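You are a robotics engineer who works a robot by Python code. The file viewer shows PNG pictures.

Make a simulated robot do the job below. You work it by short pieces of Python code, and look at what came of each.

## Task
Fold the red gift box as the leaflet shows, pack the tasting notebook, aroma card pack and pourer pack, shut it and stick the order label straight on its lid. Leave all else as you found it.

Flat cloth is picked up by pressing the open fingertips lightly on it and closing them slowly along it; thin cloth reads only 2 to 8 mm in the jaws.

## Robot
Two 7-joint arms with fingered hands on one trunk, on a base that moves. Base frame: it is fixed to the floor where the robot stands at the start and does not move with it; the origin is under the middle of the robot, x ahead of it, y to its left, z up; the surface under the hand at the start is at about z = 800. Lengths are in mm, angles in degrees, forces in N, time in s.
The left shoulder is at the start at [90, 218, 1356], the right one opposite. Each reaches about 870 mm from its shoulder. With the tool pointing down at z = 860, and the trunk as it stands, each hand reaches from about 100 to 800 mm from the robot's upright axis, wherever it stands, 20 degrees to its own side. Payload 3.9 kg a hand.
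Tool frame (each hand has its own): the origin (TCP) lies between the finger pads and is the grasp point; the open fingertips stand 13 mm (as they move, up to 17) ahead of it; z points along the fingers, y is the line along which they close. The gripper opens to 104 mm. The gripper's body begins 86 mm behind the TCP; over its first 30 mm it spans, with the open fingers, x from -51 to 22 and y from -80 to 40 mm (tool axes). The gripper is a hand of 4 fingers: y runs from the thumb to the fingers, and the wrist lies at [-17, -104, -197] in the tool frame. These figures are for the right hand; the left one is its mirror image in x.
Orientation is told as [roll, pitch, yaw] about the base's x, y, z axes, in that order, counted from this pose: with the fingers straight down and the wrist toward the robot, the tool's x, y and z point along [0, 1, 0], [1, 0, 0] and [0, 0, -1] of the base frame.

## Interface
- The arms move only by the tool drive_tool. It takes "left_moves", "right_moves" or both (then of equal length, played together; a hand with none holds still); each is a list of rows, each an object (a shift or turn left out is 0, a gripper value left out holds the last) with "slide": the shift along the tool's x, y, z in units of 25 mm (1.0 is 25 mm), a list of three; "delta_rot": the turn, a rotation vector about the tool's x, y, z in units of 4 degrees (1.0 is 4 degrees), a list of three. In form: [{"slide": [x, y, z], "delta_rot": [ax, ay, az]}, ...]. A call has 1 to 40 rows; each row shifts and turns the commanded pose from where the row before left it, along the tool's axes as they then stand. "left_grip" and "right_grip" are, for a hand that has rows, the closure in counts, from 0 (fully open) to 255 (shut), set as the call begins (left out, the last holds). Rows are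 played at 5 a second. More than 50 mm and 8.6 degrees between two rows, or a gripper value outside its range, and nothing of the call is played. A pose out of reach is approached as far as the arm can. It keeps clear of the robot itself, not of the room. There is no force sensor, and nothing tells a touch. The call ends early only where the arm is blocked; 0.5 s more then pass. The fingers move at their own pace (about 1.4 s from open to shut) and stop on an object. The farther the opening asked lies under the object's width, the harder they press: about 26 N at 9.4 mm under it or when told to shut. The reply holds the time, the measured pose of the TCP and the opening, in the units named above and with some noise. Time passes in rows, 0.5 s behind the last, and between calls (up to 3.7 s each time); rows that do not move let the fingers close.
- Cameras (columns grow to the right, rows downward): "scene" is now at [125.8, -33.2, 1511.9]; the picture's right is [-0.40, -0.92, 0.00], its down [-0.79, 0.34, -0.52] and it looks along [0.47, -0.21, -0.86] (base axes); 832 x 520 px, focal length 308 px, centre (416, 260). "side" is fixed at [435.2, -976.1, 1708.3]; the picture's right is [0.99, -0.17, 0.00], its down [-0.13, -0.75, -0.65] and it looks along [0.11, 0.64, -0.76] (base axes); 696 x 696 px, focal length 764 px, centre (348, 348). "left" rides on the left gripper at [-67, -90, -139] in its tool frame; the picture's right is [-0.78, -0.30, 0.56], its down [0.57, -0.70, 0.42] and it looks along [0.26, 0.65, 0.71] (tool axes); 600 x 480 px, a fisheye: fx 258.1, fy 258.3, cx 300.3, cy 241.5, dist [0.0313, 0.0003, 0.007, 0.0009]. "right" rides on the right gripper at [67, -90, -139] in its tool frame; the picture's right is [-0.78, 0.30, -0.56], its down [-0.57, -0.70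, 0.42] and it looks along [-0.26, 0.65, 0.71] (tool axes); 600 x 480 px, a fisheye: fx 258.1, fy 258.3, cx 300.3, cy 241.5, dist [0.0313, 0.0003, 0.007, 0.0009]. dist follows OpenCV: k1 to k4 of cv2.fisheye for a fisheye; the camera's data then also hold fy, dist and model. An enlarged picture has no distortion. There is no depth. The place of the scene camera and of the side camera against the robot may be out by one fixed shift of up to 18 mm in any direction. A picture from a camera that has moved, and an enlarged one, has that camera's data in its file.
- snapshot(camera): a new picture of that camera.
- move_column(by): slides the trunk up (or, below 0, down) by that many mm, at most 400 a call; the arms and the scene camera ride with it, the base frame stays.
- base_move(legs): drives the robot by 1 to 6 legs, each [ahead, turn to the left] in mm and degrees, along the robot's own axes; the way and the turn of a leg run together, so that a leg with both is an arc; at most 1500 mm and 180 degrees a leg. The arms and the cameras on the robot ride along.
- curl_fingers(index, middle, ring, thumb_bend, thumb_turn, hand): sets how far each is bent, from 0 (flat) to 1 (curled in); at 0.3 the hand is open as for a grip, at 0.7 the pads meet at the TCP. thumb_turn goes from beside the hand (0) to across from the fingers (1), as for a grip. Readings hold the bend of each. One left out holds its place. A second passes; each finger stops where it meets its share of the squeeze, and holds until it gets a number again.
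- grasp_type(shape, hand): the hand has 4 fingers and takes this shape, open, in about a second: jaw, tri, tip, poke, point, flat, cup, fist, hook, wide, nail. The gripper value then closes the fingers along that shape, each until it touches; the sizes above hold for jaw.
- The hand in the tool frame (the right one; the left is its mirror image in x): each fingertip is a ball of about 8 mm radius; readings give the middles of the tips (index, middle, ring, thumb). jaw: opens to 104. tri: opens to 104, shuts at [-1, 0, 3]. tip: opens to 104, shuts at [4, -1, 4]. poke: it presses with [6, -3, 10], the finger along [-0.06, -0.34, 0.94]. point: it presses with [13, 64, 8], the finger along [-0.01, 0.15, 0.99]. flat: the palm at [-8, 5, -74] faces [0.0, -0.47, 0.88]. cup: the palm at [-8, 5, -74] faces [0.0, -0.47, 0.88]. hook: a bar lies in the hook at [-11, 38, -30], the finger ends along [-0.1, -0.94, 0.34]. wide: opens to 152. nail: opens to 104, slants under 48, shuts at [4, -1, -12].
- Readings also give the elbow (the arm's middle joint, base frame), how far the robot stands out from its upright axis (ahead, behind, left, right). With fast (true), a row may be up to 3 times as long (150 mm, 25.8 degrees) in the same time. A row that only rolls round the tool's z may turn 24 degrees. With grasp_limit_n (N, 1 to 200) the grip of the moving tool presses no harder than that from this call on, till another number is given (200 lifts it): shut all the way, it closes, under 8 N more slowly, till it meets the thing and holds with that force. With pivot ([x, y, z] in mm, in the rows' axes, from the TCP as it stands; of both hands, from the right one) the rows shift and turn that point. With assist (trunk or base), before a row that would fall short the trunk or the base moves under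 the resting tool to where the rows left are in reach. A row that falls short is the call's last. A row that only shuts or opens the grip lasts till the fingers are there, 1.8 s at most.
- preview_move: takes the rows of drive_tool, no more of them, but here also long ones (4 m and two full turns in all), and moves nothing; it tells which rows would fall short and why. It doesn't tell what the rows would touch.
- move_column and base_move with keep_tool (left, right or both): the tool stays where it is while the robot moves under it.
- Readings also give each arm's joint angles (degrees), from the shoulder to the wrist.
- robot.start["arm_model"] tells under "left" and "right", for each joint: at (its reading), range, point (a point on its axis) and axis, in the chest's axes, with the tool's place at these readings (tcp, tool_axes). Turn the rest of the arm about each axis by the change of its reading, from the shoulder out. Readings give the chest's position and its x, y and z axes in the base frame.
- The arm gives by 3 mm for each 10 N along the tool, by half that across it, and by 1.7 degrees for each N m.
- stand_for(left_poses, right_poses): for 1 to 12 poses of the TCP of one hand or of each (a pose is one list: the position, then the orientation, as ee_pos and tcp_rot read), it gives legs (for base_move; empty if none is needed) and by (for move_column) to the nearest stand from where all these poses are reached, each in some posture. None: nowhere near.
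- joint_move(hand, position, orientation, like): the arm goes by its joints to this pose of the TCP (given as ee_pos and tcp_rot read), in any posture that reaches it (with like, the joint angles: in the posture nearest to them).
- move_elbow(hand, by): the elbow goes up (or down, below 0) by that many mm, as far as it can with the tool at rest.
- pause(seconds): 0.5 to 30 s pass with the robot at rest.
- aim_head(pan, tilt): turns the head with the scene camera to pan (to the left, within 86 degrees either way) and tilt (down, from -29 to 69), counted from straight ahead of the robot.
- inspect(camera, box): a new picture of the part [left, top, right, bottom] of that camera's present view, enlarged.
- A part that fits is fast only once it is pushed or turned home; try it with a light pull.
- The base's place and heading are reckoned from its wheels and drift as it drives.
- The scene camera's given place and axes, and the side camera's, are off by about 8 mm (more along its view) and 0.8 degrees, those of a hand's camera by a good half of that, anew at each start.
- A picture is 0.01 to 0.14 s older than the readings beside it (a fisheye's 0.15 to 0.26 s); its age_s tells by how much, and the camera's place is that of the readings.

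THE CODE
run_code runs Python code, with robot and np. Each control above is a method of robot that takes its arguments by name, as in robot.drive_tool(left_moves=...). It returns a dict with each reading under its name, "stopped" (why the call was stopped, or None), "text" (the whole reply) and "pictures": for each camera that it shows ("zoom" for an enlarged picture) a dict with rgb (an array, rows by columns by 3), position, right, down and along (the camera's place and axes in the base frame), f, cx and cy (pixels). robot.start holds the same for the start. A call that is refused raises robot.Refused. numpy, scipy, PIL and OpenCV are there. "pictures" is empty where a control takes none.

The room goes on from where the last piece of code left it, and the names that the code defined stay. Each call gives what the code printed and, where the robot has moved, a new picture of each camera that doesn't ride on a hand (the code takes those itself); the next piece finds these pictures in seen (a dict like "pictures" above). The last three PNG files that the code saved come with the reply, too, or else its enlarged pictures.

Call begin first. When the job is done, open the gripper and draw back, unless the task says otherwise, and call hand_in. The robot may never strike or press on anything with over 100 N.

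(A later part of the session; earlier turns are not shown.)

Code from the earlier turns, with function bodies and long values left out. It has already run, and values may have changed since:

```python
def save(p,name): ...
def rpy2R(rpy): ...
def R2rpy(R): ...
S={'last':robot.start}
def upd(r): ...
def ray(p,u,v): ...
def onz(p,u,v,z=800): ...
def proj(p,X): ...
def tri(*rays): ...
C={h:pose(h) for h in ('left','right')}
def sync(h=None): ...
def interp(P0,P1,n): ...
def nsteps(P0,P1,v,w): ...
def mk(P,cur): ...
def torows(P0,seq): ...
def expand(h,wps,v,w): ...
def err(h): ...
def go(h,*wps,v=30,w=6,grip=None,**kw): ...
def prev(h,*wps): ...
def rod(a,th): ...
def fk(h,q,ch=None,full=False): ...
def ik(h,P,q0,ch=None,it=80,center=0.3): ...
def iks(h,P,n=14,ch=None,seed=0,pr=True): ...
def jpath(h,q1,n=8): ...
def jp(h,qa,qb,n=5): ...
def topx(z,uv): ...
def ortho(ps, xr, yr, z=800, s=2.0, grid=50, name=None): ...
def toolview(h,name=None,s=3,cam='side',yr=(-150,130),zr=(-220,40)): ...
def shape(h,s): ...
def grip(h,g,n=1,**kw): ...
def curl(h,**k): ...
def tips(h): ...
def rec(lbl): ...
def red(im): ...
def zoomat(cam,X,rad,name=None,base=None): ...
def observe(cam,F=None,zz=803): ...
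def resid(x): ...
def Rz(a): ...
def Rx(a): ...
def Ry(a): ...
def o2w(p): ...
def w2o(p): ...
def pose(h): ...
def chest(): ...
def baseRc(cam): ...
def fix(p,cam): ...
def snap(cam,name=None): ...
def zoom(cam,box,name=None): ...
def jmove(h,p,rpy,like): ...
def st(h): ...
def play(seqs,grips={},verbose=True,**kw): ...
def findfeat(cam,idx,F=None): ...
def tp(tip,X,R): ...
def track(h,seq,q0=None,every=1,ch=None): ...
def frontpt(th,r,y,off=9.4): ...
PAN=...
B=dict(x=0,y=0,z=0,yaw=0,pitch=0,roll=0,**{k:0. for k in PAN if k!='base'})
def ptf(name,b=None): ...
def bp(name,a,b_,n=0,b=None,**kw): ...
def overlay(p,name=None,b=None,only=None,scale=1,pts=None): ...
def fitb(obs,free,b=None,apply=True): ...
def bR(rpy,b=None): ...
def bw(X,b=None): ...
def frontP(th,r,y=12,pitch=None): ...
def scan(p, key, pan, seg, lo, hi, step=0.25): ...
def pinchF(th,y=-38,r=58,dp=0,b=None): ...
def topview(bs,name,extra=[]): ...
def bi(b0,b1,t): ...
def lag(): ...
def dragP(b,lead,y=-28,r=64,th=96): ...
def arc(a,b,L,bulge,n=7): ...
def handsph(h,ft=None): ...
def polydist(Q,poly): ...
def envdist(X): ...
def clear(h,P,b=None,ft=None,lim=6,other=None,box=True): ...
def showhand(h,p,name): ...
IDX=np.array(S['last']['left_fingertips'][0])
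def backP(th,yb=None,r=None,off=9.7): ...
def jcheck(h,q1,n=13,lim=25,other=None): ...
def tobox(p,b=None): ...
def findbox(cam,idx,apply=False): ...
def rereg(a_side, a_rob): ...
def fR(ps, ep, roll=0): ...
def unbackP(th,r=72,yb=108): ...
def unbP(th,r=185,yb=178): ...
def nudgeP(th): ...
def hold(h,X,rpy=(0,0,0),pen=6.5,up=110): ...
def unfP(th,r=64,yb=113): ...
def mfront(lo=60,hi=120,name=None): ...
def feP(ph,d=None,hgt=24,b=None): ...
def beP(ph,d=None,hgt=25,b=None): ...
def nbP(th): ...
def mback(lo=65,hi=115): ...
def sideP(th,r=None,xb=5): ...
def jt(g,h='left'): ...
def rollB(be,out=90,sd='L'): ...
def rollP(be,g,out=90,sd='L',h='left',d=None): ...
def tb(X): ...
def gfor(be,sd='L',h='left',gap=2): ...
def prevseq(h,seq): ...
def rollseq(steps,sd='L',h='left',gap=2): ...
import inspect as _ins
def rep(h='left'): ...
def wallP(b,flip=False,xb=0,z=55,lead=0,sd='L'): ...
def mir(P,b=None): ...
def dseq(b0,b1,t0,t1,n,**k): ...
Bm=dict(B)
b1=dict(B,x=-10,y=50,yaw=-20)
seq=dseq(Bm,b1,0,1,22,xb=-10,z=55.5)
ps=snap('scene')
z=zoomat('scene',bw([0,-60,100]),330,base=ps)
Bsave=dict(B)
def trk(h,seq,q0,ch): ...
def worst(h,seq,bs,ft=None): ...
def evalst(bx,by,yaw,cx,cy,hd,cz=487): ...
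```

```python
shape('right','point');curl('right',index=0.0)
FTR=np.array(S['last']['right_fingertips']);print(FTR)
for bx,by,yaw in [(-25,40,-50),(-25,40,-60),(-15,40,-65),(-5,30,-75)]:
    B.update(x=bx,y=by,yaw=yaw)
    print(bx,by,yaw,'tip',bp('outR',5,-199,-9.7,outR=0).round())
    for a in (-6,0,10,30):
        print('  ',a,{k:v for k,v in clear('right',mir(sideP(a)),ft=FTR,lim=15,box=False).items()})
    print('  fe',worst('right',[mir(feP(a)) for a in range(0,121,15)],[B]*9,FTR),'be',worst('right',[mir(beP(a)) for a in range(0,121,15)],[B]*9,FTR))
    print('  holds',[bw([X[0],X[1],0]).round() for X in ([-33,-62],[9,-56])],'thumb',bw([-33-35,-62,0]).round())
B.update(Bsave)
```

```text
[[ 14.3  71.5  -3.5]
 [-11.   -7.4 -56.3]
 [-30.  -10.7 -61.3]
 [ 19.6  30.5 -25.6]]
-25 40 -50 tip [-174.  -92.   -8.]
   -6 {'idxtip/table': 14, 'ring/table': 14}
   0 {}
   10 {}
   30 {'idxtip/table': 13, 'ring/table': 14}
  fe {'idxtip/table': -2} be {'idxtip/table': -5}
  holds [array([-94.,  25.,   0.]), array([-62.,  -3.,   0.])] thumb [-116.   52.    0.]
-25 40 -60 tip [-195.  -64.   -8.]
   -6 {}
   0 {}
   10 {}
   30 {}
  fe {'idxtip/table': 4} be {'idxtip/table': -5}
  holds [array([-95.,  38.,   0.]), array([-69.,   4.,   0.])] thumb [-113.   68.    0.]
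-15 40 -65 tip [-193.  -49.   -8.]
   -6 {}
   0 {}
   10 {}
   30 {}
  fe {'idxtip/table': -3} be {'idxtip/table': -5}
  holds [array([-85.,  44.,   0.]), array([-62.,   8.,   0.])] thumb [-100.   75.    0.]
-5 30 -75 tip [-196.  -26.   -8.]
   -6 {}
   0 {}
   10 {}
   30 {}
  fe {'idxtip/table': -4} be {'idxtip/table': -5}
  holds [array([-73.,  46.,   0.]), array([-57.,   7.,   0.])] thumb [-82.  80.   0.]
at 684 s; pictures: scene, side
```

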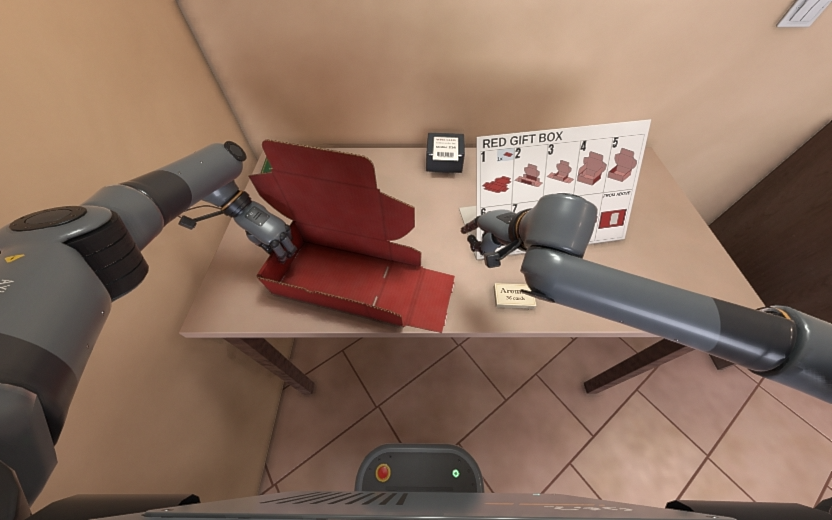

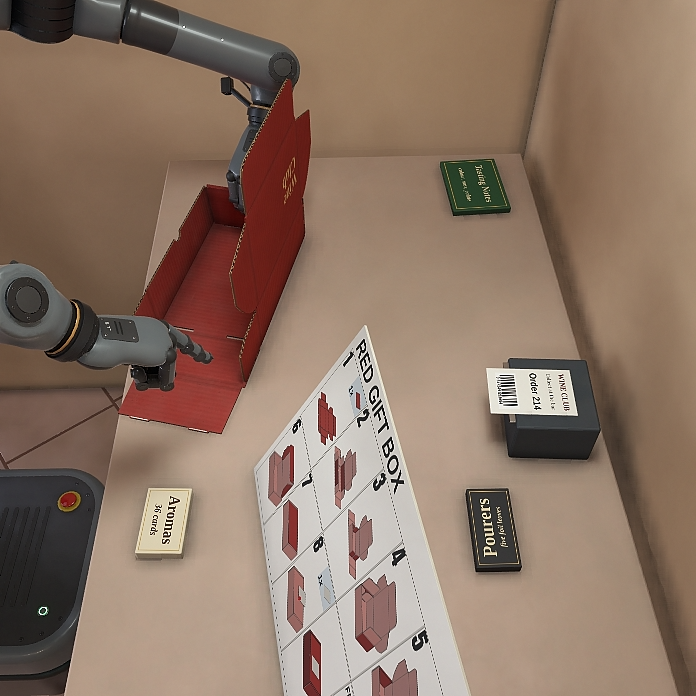

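```python
curl('right',index=0.0);print(S['last']['right_fingertips'],S['last']['right_bend'])
grip('left',120)
P=C['left'];go('left',(P[0]+[0,0,70],P[1]),v=15)
ps=snap('scene');z=zoomat('scene',bw([0,-60,100]),330,base=ps)
B.update(yaw=-14.5,x=0,y=49)
overlay(z,'zo.png',scale=1.5);zs=z
```

```text
[[14.9, 86.2, -13.4], [-11.0, -7.4, -56.3], [-30.0, -10.7, -61.3], [19.6, 30.5, -25.6]] [0.08, 1.0, 1.0, 1.0, 0.85]
left [ 25.2 173.4 125.5] [  -0.     0.1 -110.1] err [ 1.   0.2 -0. ] [ 0.1 -0.  -0.1] w 53.2 | q [63, 57, -73, 54, 127, -84, -109] elb [-250.  228.  452.] t 688.6
at 689 s; pictures: scene, side, zo.png
```

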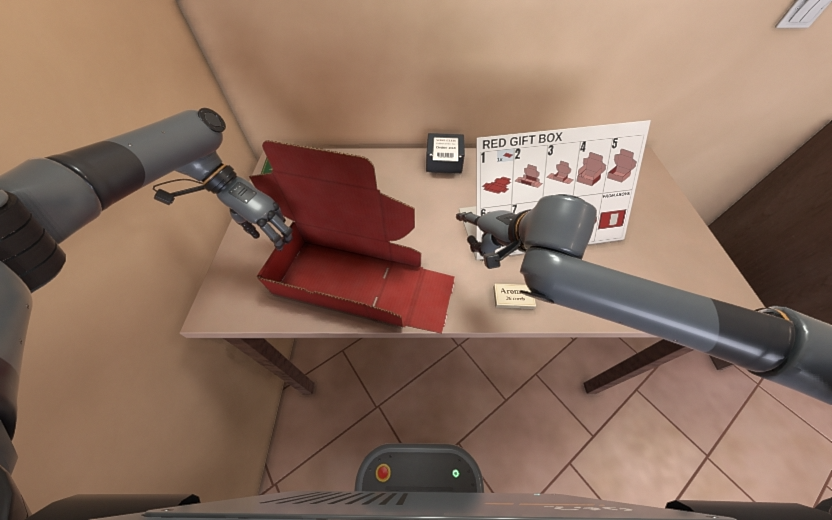

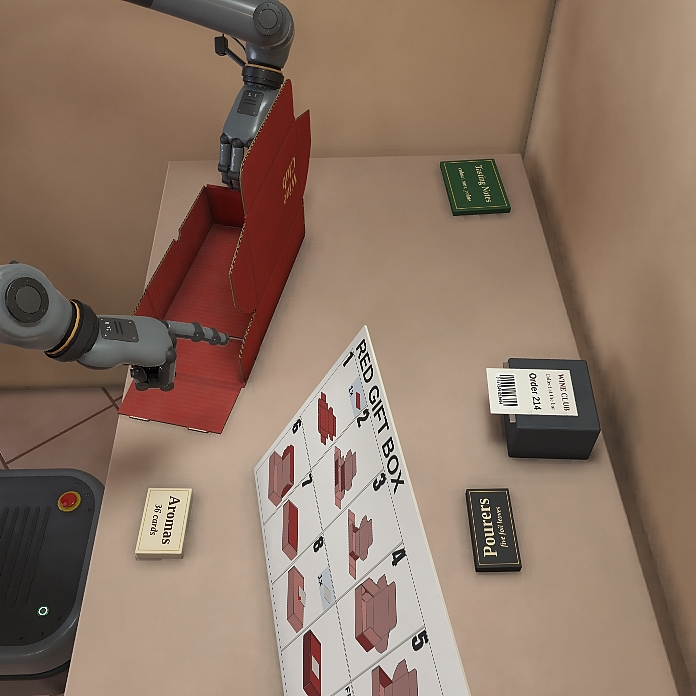

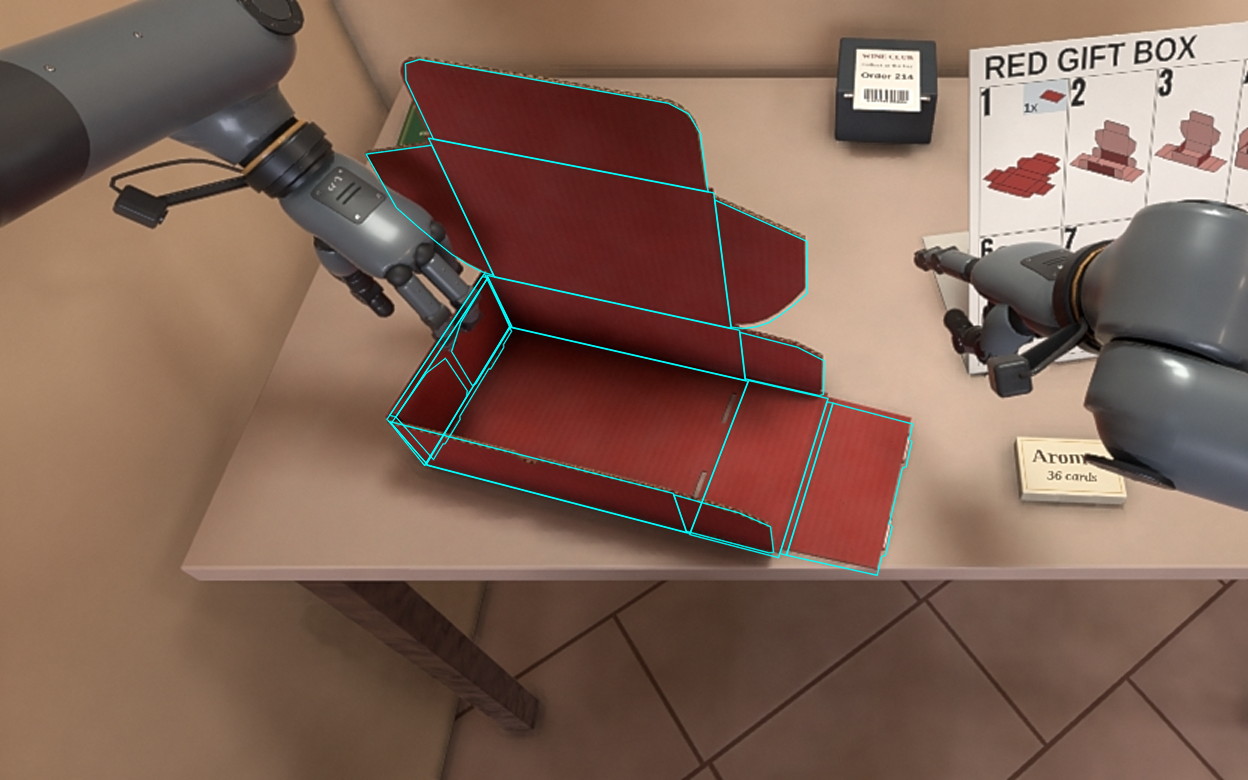

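```python
B.update(x=1,y=49,yaw=-14.1)
def fP(b,lead=0,y=30,r=63,th=89):
    p,R=pinchF(th,y=y,r=r,b=b);return (p,Rz(lead)@R)
P=fP(B)
W=[(C['left'][0]+[0,0,15],C['left'][1]),(P[0]+[0,0,70],P[1])]
seq=expand('left',W,30,6);q=track('left',seq,every=4)
print([clear('left',s,ft=np.array(S['last']['left_fingertips']),lim=15) for s in seq[::2]])
b2=dict(B,x=-22,y=40,yaw=-55)
track('left',[P]+[fP(bi(B,b2,t),-8*min(1,t*4)) for t in np.linspace(0,1,11)],q0=q,every=3)
```

```text
0 [  59.   58.  -64.   57.  122.  -87. -106.] e0 mg28 el [-258.  238.  445.] wr [ 76. 266. 337.]
4 [ 39.  68. -44.  83. 113. -71. -77.] e0 mg44 el [-332.  288.  422.] wr [  8. 261. 335.]
8 [ 22.  75. -34. 104. 101. -52. -46.] e0 mg40 el [-394.  314.  421.] wr [-61. 237. 333.]
12 [ 10.  82. -34. 120.  70. -35.   0.] e0 mg24 el [-434.  326.  439.] wr [-124.  196.  331.]
16 [ -2.  77. -31. 129.  31. -44.  46.] e0 mg15 el [-465.  322.  407.] wr [-175.  142.  329.]
[{}, {}, {}, {}, {}, {}, {}, {}, {}]
0 [ -1.  68. -38. 119.  22. -40.  45.] e0 mg25 el [-467.  305.  362.] wr [-175.  142.  259.]
3 [  8.  77. -47. 117.  39. -27.  28.] e0 mg27 el [-440.  320.  408.] wr [-158.  174.  259.]
6 [ 23.  82. -58. 114.  71. -22.  -5.] e0 mg30 el [-408.  322.  444.] wr [-132.  203.  259.]
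9 [ 24.  79. -52. 107.  97. -32. -38.] e0 mg37 el [-396.  317.  432.] wr [-102.  223.  259.]
11 [ 22.  73. -45. 101. 102. -43. -52.] e0 mg43 el [-391.  309.  408.] wr [-81. 231. 259.]
at 689 s; pictures: none, as the robot has not moved
```

```python
play({'left':seq})
go('left',P,v=15)
grip('left',255);print(S['last']['left_fingertips'],S['last']['left_gripper_width'])
B0=dict(B)
play({'left':[fP(bi(B0,b2,t),-7*min(1,t*4)) for t in np.linspace(0,1,21)[1:]]})
B.update(b2);print(S['last']['left_fingertips'])
ps=snap('scene');zs=zoomat('scene',bw([0,-60,100]),330,base=ps);overlay(zs,'zo.png',scale=1.5)
```

```text
left [-74.9  98.8 135.1] [ -0.4  -0.9 -14.2] err [-0.1 -0.2  0.7] [-0.4  0.2 -0.1] w 53.2 | q [42, 96, -83, 129, 19, -29, 75] elb [-407.  325.  506.] t 692.4
left [-75.7  97.4  65.5] [ -0.4  -0.8 -14.4] err [-1.  -1.5  1.1] [-0.3  0.3 -0.3] w 53.2 | q [33, 86, -81, 118, 6, -27, 81] elb [-396.  322.  457.] t 693.8
[[-7.3, 3.3, 3.8], [10.1, 3.4, 3.4], [30.1, -7.7, -56.0], [-0.6, -9.8, 2.2]] 0.1
left [-46.7 126.7  63.7] [ -0.6  -1.  -61.8] err [-0.2 -0.7 -0.7] [-0.3  0.5  0.2] w 0.1 | q [78, 77, -131, 93, 12, 24, 56] elb [-308.  284.  517.] t 700.8
[[-7.3, 5.2, 4.5], [10.6, 0.7, 3.6], [30.2, -4.3, -64.0], [-0.6, -9.8, 2.6]]
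at 701 s; pictures: scene, side, zo.png
```

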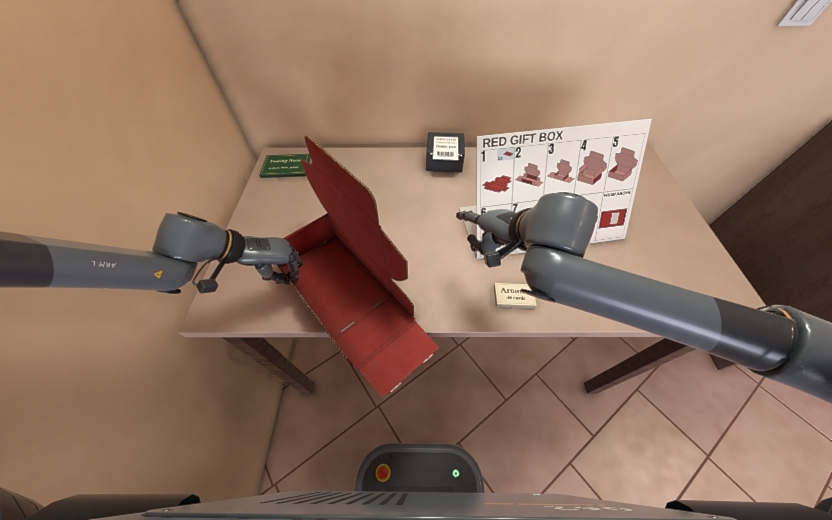

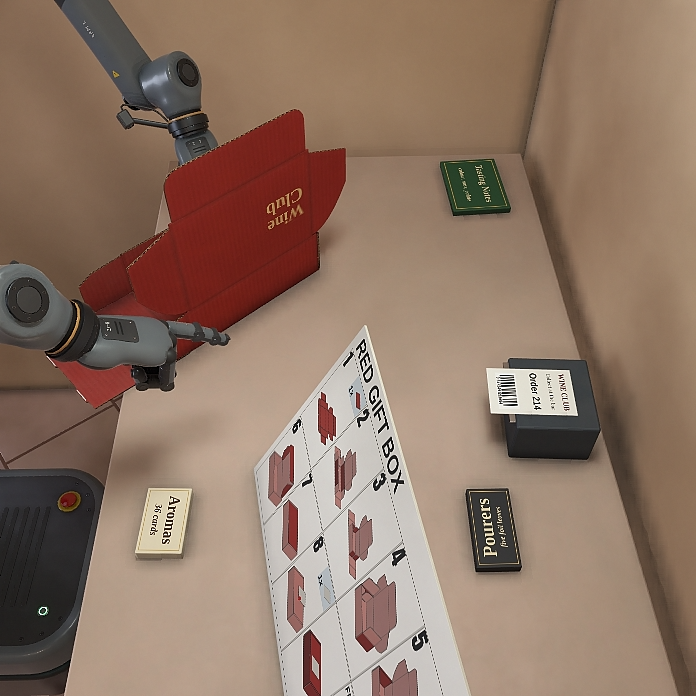

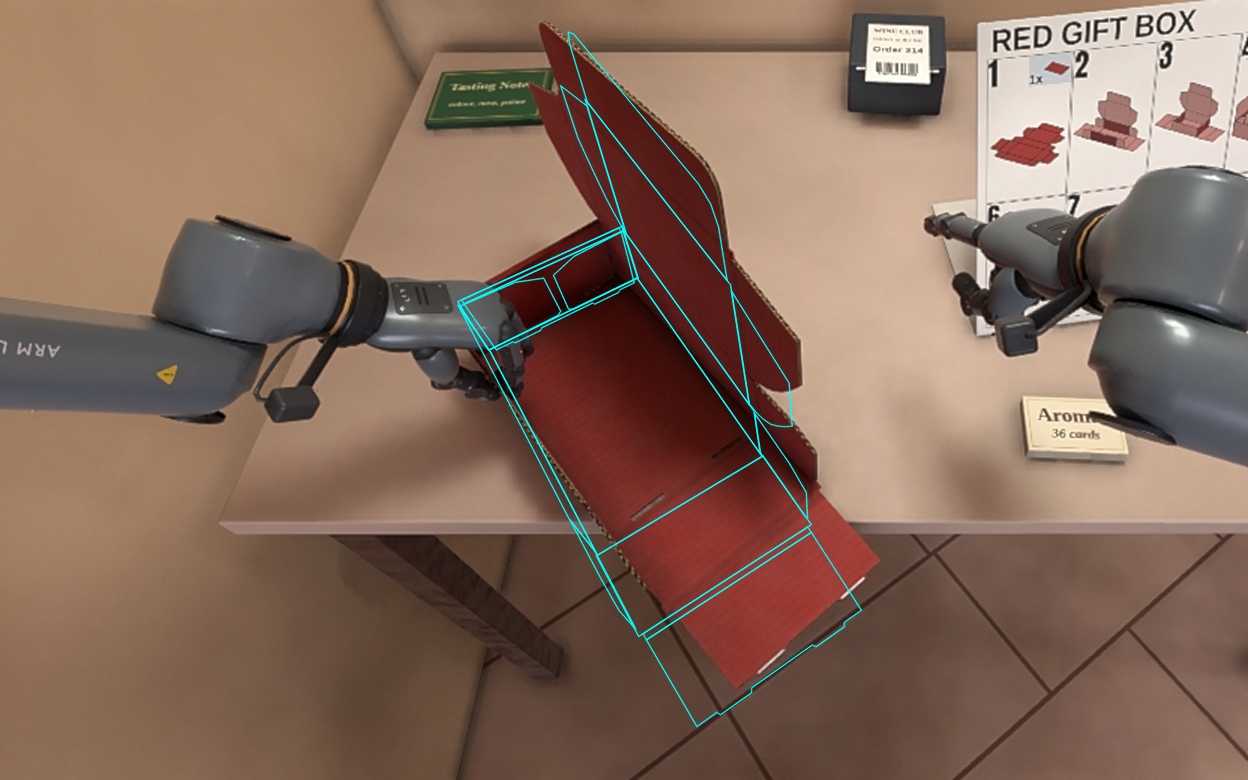

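```python
k=1.5
def ob(p,L,k=1.5): return [(p,((u+0.5)/k-0.5,(v+0.5)/k-0.5),q) for (u,v),q in L]
fitb(ob(zs,[((735,687),('inR',-78.5,-299,1.4)),((879,560),('inR',78.5,-299,1.4)),((647,508),('base',-45,-124.8,1.4)),((727,448),('base',45,-124.8,1.4)),((600,219),('outL',85.5,213,-1.4))]),['x','y','yaw'])
overlay(zs,'zo.png',scale=1.5);print(tb(pose('left')[0]))
```

```text
{'x': -10.2, 'y': 45.7, 'yaw': -48.2} res [1.6 0.9 1.4 0.4 1.6]
[-84.7  26.9  63.7]
at 701 s; pictures: zo.png
```

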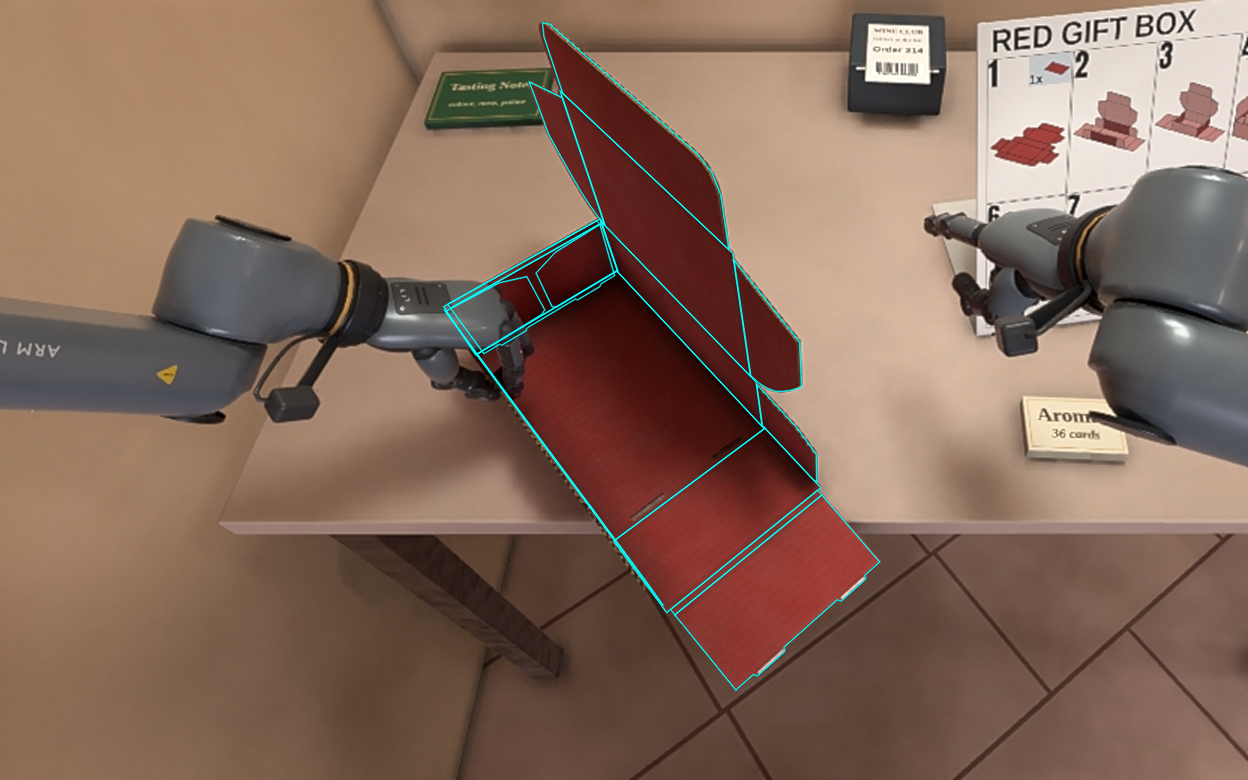

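```python
B0=dict(B);b2=dict(B,x=-19,y=20,yaw=-56)
seq=[fP(bi(B0,b2,t),-13.6,y=27) for t in np.linspace(0,1,9)[1:]]
play({'left':seq})
B.update(b2)
upd(robot.pause(seconds=1))
grip('left',130)
P=C['left'];go('left',(P[0]+[0,0,60],P[1]),v=15)
ps=snap('scene');zs=zoomat('scene',bw([0,-60,100]),330,base=ps);overlay(zs,'zo.png',scale=1.5)
```

```text
left [-43.2 106.7  64.8] [ -0.1  -1.1 -69.5] err [1.3 0.6 0.4] [-0.1  0.1  0.1] w 0.1 | q [78, 74, -129, 90, 5, 28, 58] elb [-294.  279.  512.] t 702.7
left [-46.2 106.2 124.9] [  0.   -1.1 -69.6] err [-1.7  0.1  0.5] [-0.1 -0.  -0. ] w 50.5 | q [84, 82, -128, 95, -10, 32, 72] elb [-324.  290.  540.] t 706.6
at 707 s; pictures: scene, side, zo.png
```

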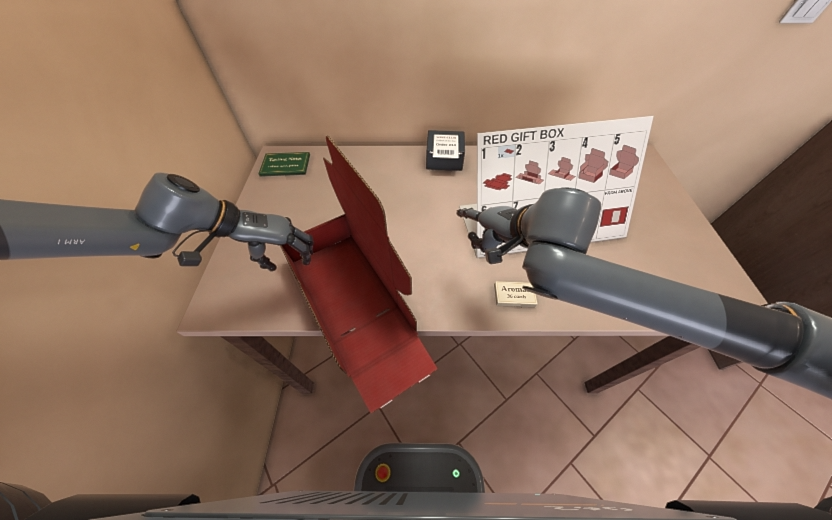

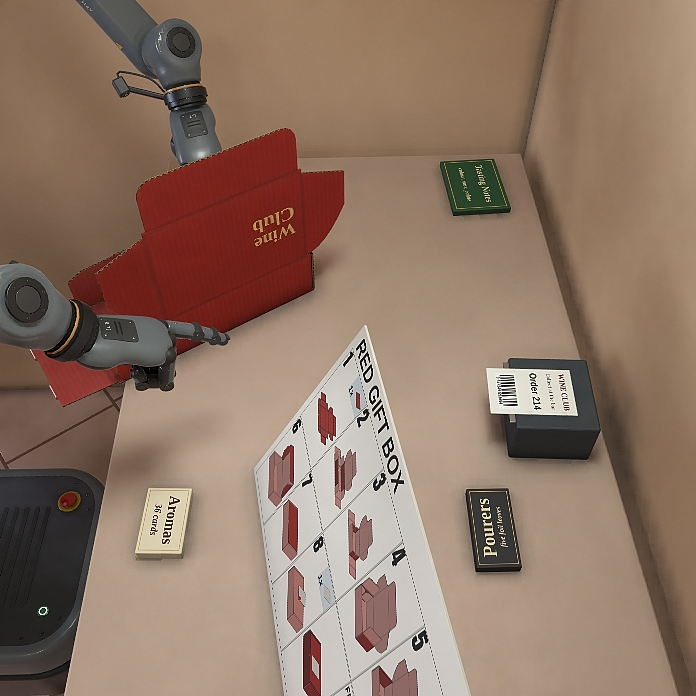

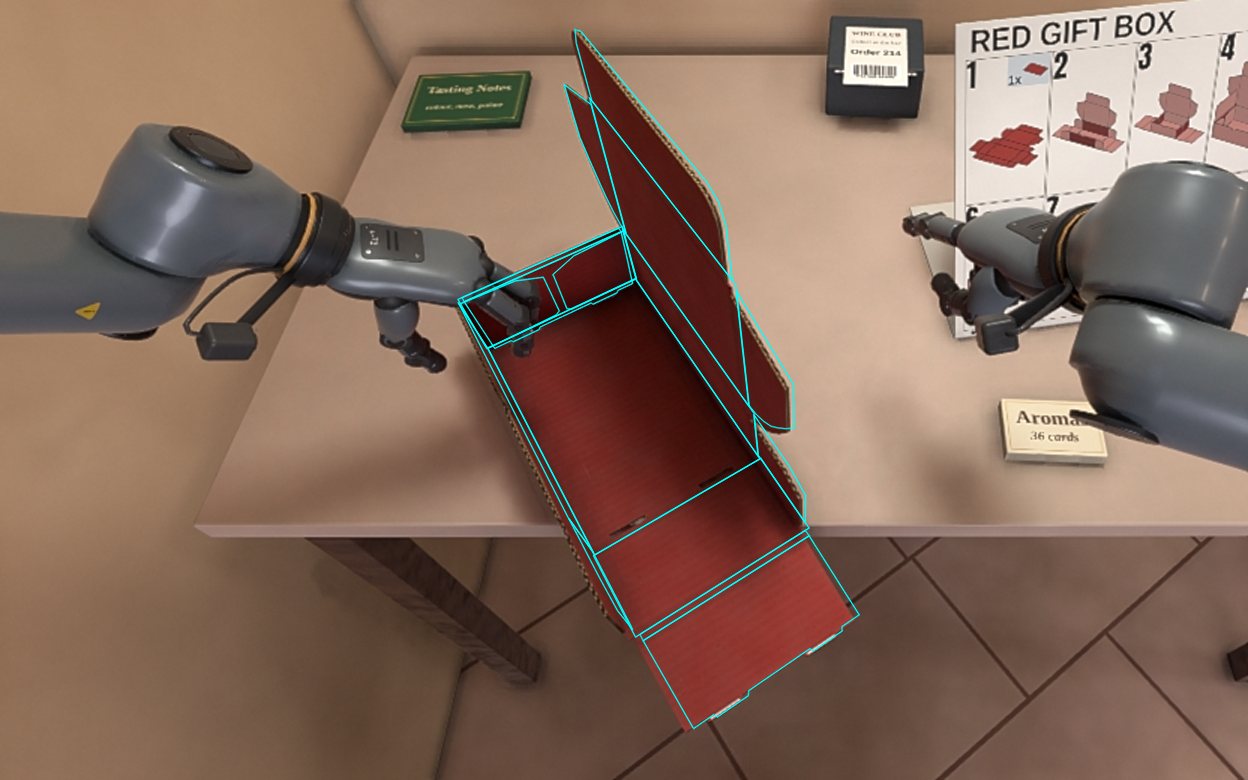

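```python
fitb(ob(zs,[((687,730),('inR',-78.5,-299,1.4)),((852,615),('inR',78.5,-299,1.4)),((628,526),('base',-45,-124.8,1.4)),((716,477),('base',45,-124.8,1.4))]),['x','y','yaw'])
P=C['right'];go('right',(P[0]+[0,-10,-50],P[1]))
r=upd(robot.base_move(legs=[[0,28]],keep_tool='both'));print(r['stopped'],r['text'][:300]);sync()
st('left');st('right');print(chest())
```

```text
{'x': -20.3, 'y': 23.4, 'yaw': -56.2} res [0.1 1.9 0.8 1.5]
right [ -49.6 -309.9  118.4] [ 0.   0.1 20. ] err [ 1.4  0.4 -1.5] [ 0.1  0.  -0. ] w 49.8 | q [24, 60, -56, 124, 22, -58, 54] elb [-358. -630.  348.] t 707.3
None t: 712.1
left_ee_pos: [360.9, 27.1, 924.7]
left_tcp_rot: [-0.6, -1.1, -78.7]
left_gripper_width: 50.5
left_shape: tri
left_bend: [0.5, 0.51, 0.95, 0.51, 1.0]
left_fingertips: [[-9.9, 33.3, 3.9], [11.2, 32.6, 2.5], [30.1, -7.5, -53.8], [-0.3, -35.9, 3.3]]
left_joint angles: [88.0, 35.1, -123.1, 64.9,
left [-43.9 103.5 123.7] [ -0.6  -1.1 -69.8] err [0. 0. 0.] [0. 0. 0.] w 50.5 | q [88, 35, -123, 65, -6, 44, 77] elb [-361.  251.  498.] t 712.1
right [ -49.7 -310.8  119.4] [ 0.  -0.2 19.7] err [0. 0. 0.] [0. 0. 0.] w 49.8 | q [-38, 115, -19, 133, -11, -33, 123] elb [-230. -572.  581.] t 712.1
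(array([-550.1, -180.1,  484.3]), array([[ 0.9, -0.5,  0. ],
       [ 0.5,  0.9,  0. ],
       [-0. ,  0. ,  1. ]]))
at 712 s; pictures: scene, side
```

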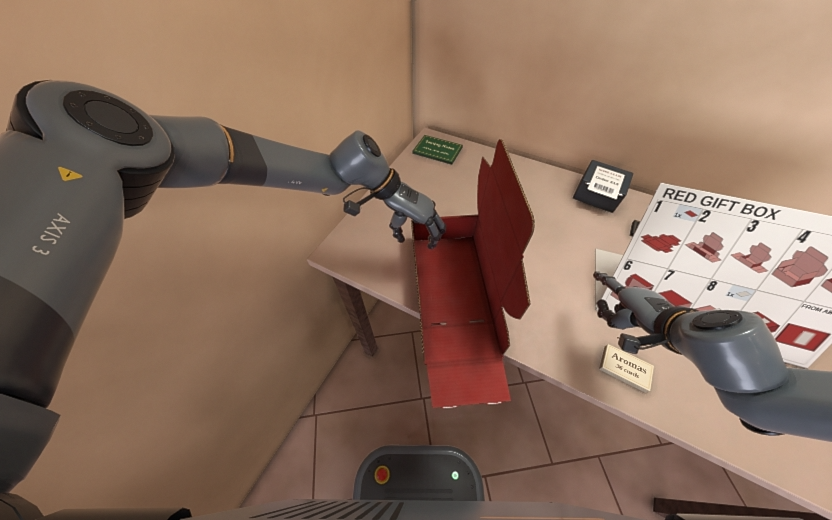

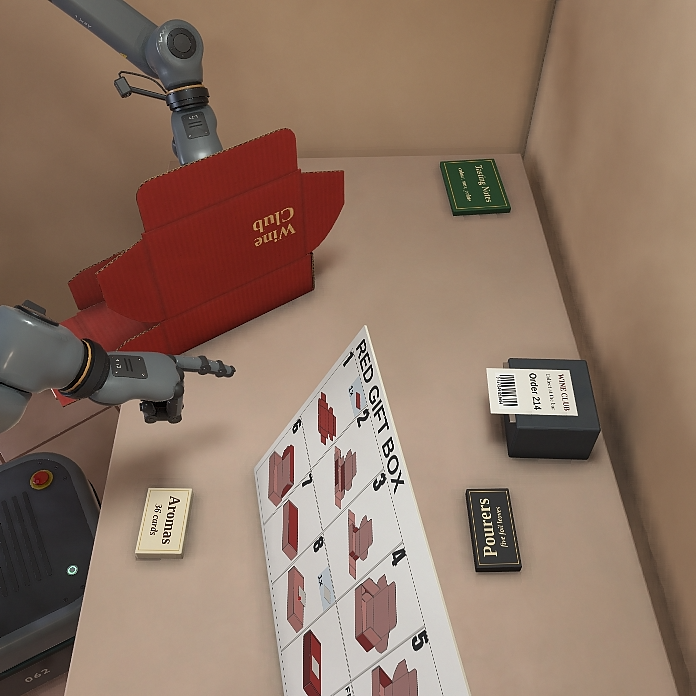

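```python
ps=snap('scene');zs=zoomat('scene',bw([0,-60,100]),300,base=ps);overlay(zs,'zo.png',scale=1.5,pts=np.vstack([tips('left'),tips('right')]))
z2=zoomat('side',bw([80,-80,130]),300);overlay(z2,'z2o.png',scale=1.5,pts=np.vstack([tips('left'),tips('right')]))
print(S['last']['right_fingertips'])
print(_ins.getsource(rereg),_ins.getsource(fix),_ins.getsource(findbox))
```

```text
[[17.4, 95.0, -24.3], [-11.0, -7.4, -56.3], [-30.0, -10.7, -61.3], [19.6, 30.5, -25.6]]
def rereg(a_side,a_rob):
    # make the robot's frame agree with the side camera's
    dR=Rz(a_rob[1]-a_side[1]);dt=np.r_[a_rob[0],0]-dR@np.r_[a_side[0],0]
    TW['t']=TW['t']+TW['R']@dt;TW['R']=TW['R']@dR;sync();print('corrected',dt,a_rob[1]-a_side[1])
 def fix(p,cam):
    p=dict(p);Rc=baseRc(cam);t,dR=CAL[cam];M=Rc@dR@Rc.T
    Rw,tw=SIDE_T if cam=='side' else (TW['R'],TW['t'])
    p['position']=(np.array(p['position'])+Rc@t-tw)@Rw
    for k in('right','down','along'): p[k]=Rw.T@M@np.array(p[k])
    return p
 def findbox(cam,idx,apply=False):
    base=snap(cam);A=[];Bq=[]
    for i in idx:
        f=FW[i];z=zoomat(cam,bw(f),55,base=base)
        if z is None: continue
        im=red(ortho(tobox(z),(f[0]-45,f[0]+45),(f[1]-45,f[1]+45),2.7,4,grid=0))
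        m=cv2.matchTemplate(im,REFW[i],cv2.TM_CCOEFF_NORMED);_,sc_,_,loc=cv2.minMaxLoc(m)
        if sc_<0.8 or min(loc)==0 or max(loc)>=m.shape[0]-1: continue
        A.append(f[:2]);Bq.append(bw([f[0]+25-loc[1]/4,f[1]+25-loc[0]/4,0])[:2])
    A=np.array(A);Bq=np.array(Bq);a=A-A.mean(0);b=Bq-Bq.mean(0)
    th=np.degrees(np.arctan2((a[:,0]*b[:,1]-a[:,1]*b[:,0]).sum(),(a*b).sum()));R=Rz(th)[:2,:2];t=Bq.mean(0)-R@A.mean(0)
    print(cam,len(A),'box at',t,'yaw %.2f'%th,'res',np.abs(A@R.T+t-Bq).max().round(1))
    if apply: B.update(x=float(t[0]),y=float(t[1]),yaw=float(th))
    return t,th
at 712 s; pictures: zo.png, z2o.png
```

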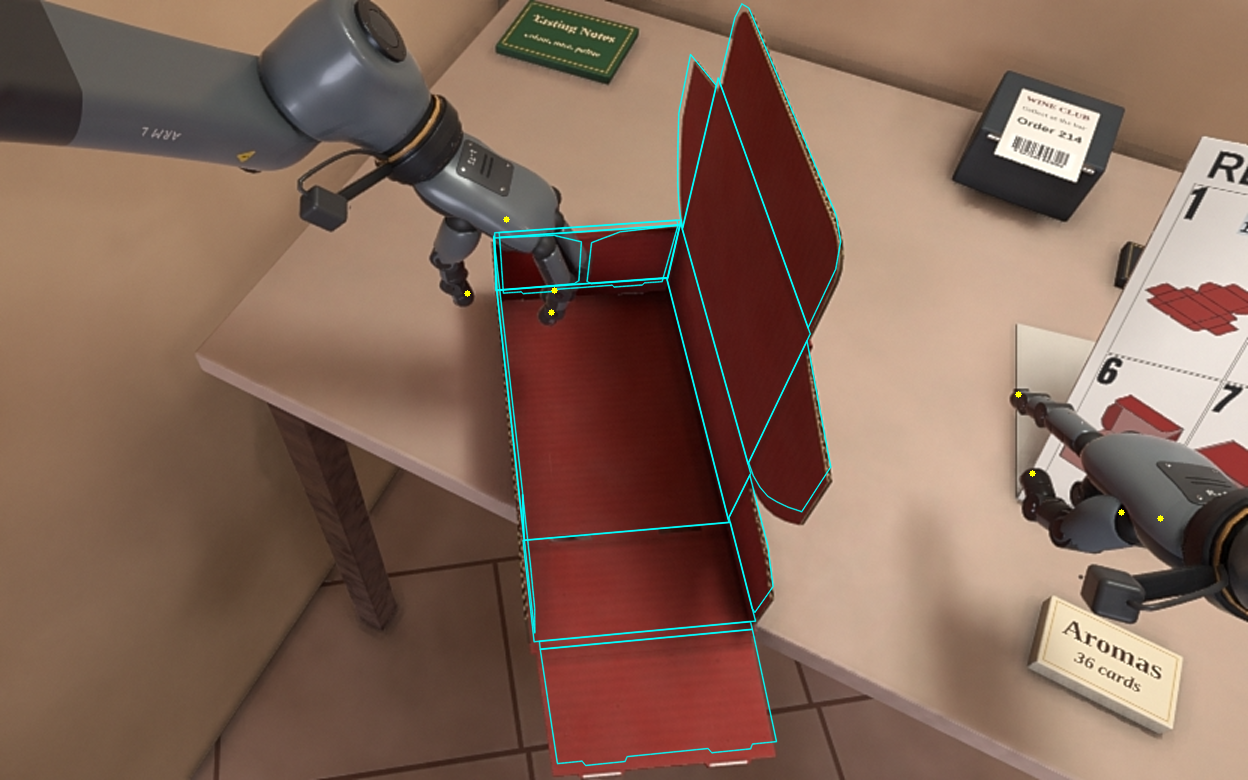

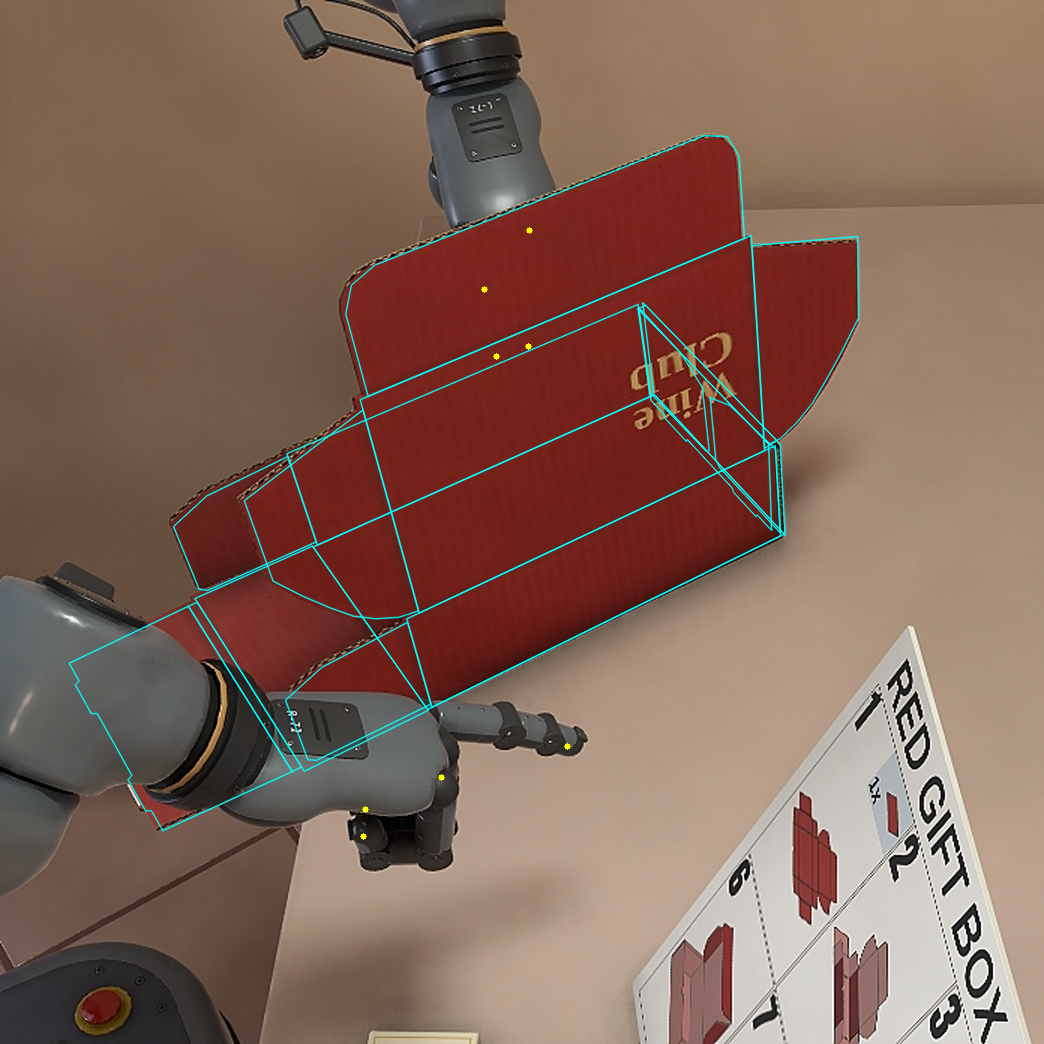

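```python
print(PAN['duL'][3],PAN['tuck'][3],PAN['lid'][3],PAN['beR'][3])
za=zoomat('scene',bw([0,-230,0]),120,base=ps);overlay(za,'za.png',scale=1.5)
zb=zoomat('scene',bw([30,130,100]),150,base=ps);overlay(zb,'zb.png',scale=1.5)
```

```text
[(168, 120), (170, 132), (177, 145), (187, 157), (201, 168), (218, 180), (238, 192.5), (299, 192.5), (324, 120)] [(331, 115.5), (385, 115.5), (400, 109), (406, 95), (406, -95), (400, -109), (385, -115.5), (331, -115.5)] [(166, 120), (331, 120), (331, -120), (166, -120)] [(87.5, -128), (87.5, -204), (91.5, -208.5), (147.5, -208.5), (159.5, -183), (163, -128)]
at 712 s; pictures: za.png, zb.png
```

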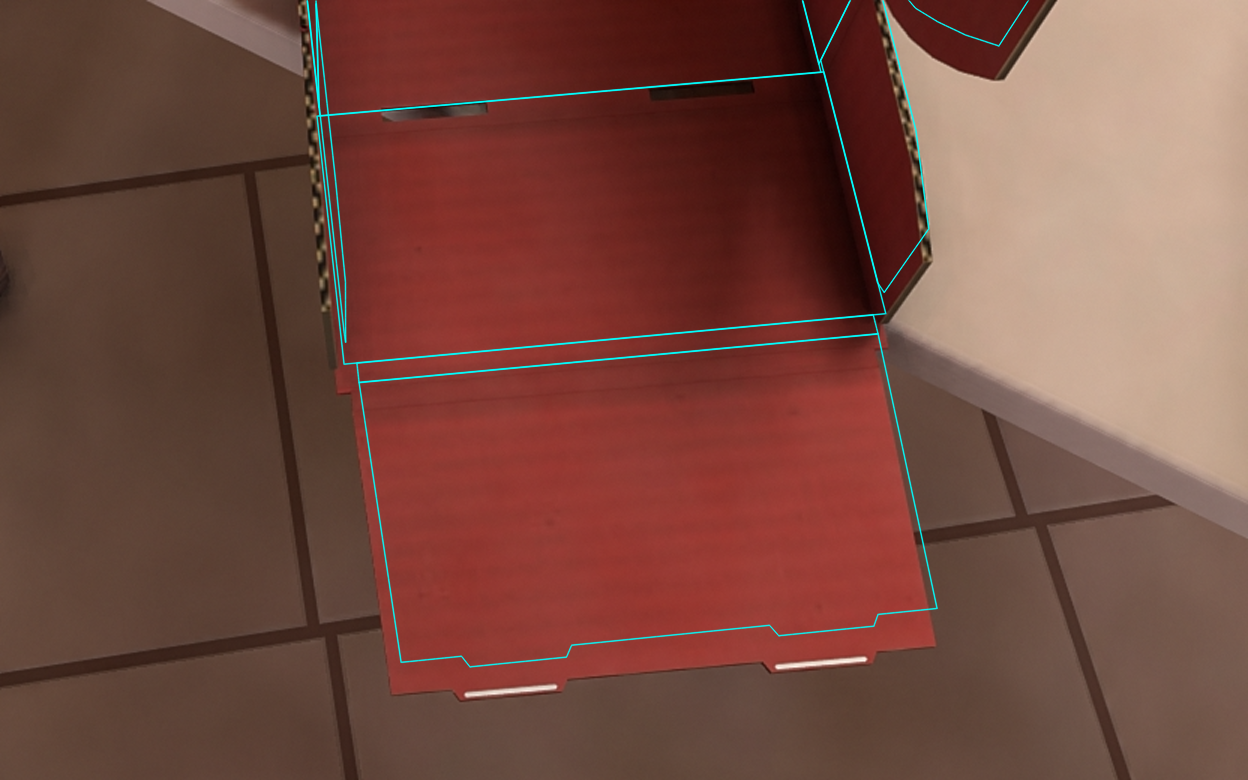

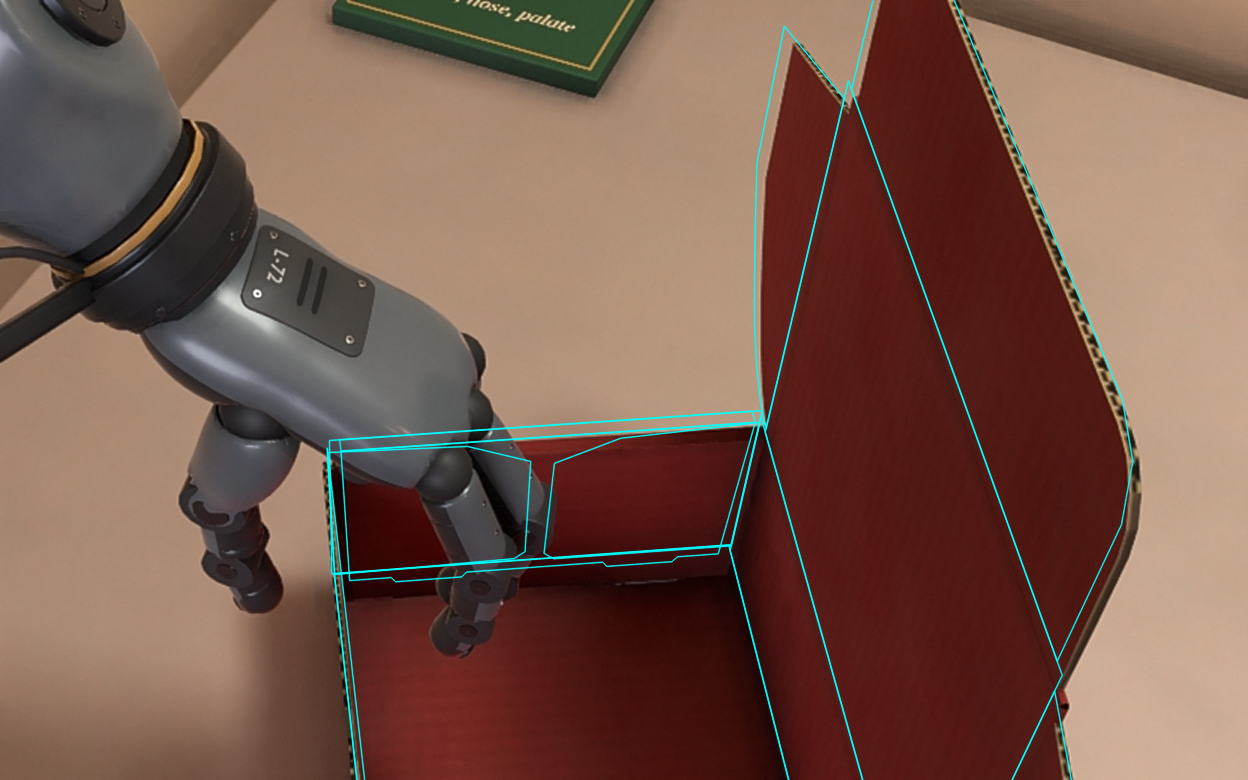

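```python
Bs=dict(B)
fitb(ob(za,[((391,694),('inR',-78.5,-299,1.4)),((935,645),('inR',78.5,-299,1.4)),((434,112),('base',-45,-124.8,1.4)),((702,91),('base',45,-124.8,1.4)),((337,393),('outR',-85.5,-213,1.4)),((887,347),('outR',85.5,-213,1.4)),((1000,79),('duR',238,-192.5,1.4))])+ob(zb,[((794,42),('duL',299,192.5,1.4)),((647,582),('base',45,122.5,1.4))]),['x','y','yaw','back'])
a_rob=(np.array([B['x'],B['y']]),B['yaw']);print(B['back'])
fitb(ob(z2,[((858,238),('duL',299,192.5,-1.4)),((239,499),('duR',299,-192.5,-1.4)),((783,537),('base',85.9,131,-1.4)),((158,831),('inR',78.5,-299,1.4)),((857,322),('duL',238,192.5,-1.4)),((169,523),('feR',-147.5,-208.5,1.4))]),['x','y','yaw'])
a_side=(np.array([B['x'],B['y']]),B['yaw'])
rereg(a_side,a_rob)
ps=snap('scene');za=zoomat('scene',bw([0,-160,30]),130,base=ps);overlay(za,'za.png',scale=1.5)
z2=zoomat('side',bw([80,-80,130]),300);overlay(z2,'z2o.png',scale=1.5,pts=np.vstack([tips('left'),tips('right')]))
```

```text
{'x': -28.3, 'y': 18.7, 'yaw': -56.8, 'back': 89.5} res [0.4 0.2 0.2 0.2 0.7 0.6 0.9 0.5 0.4]
89.54797628712305
{'x': -22.3, 'y': 23.9, 'yaw': -56.5} res [1.  1.9 0.7 2.6 1.  1.9]
corrected [-6.1 -5.3  0. ] -0.28419597180811706
at 712 s; pictures: za.png, z2o.png
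```

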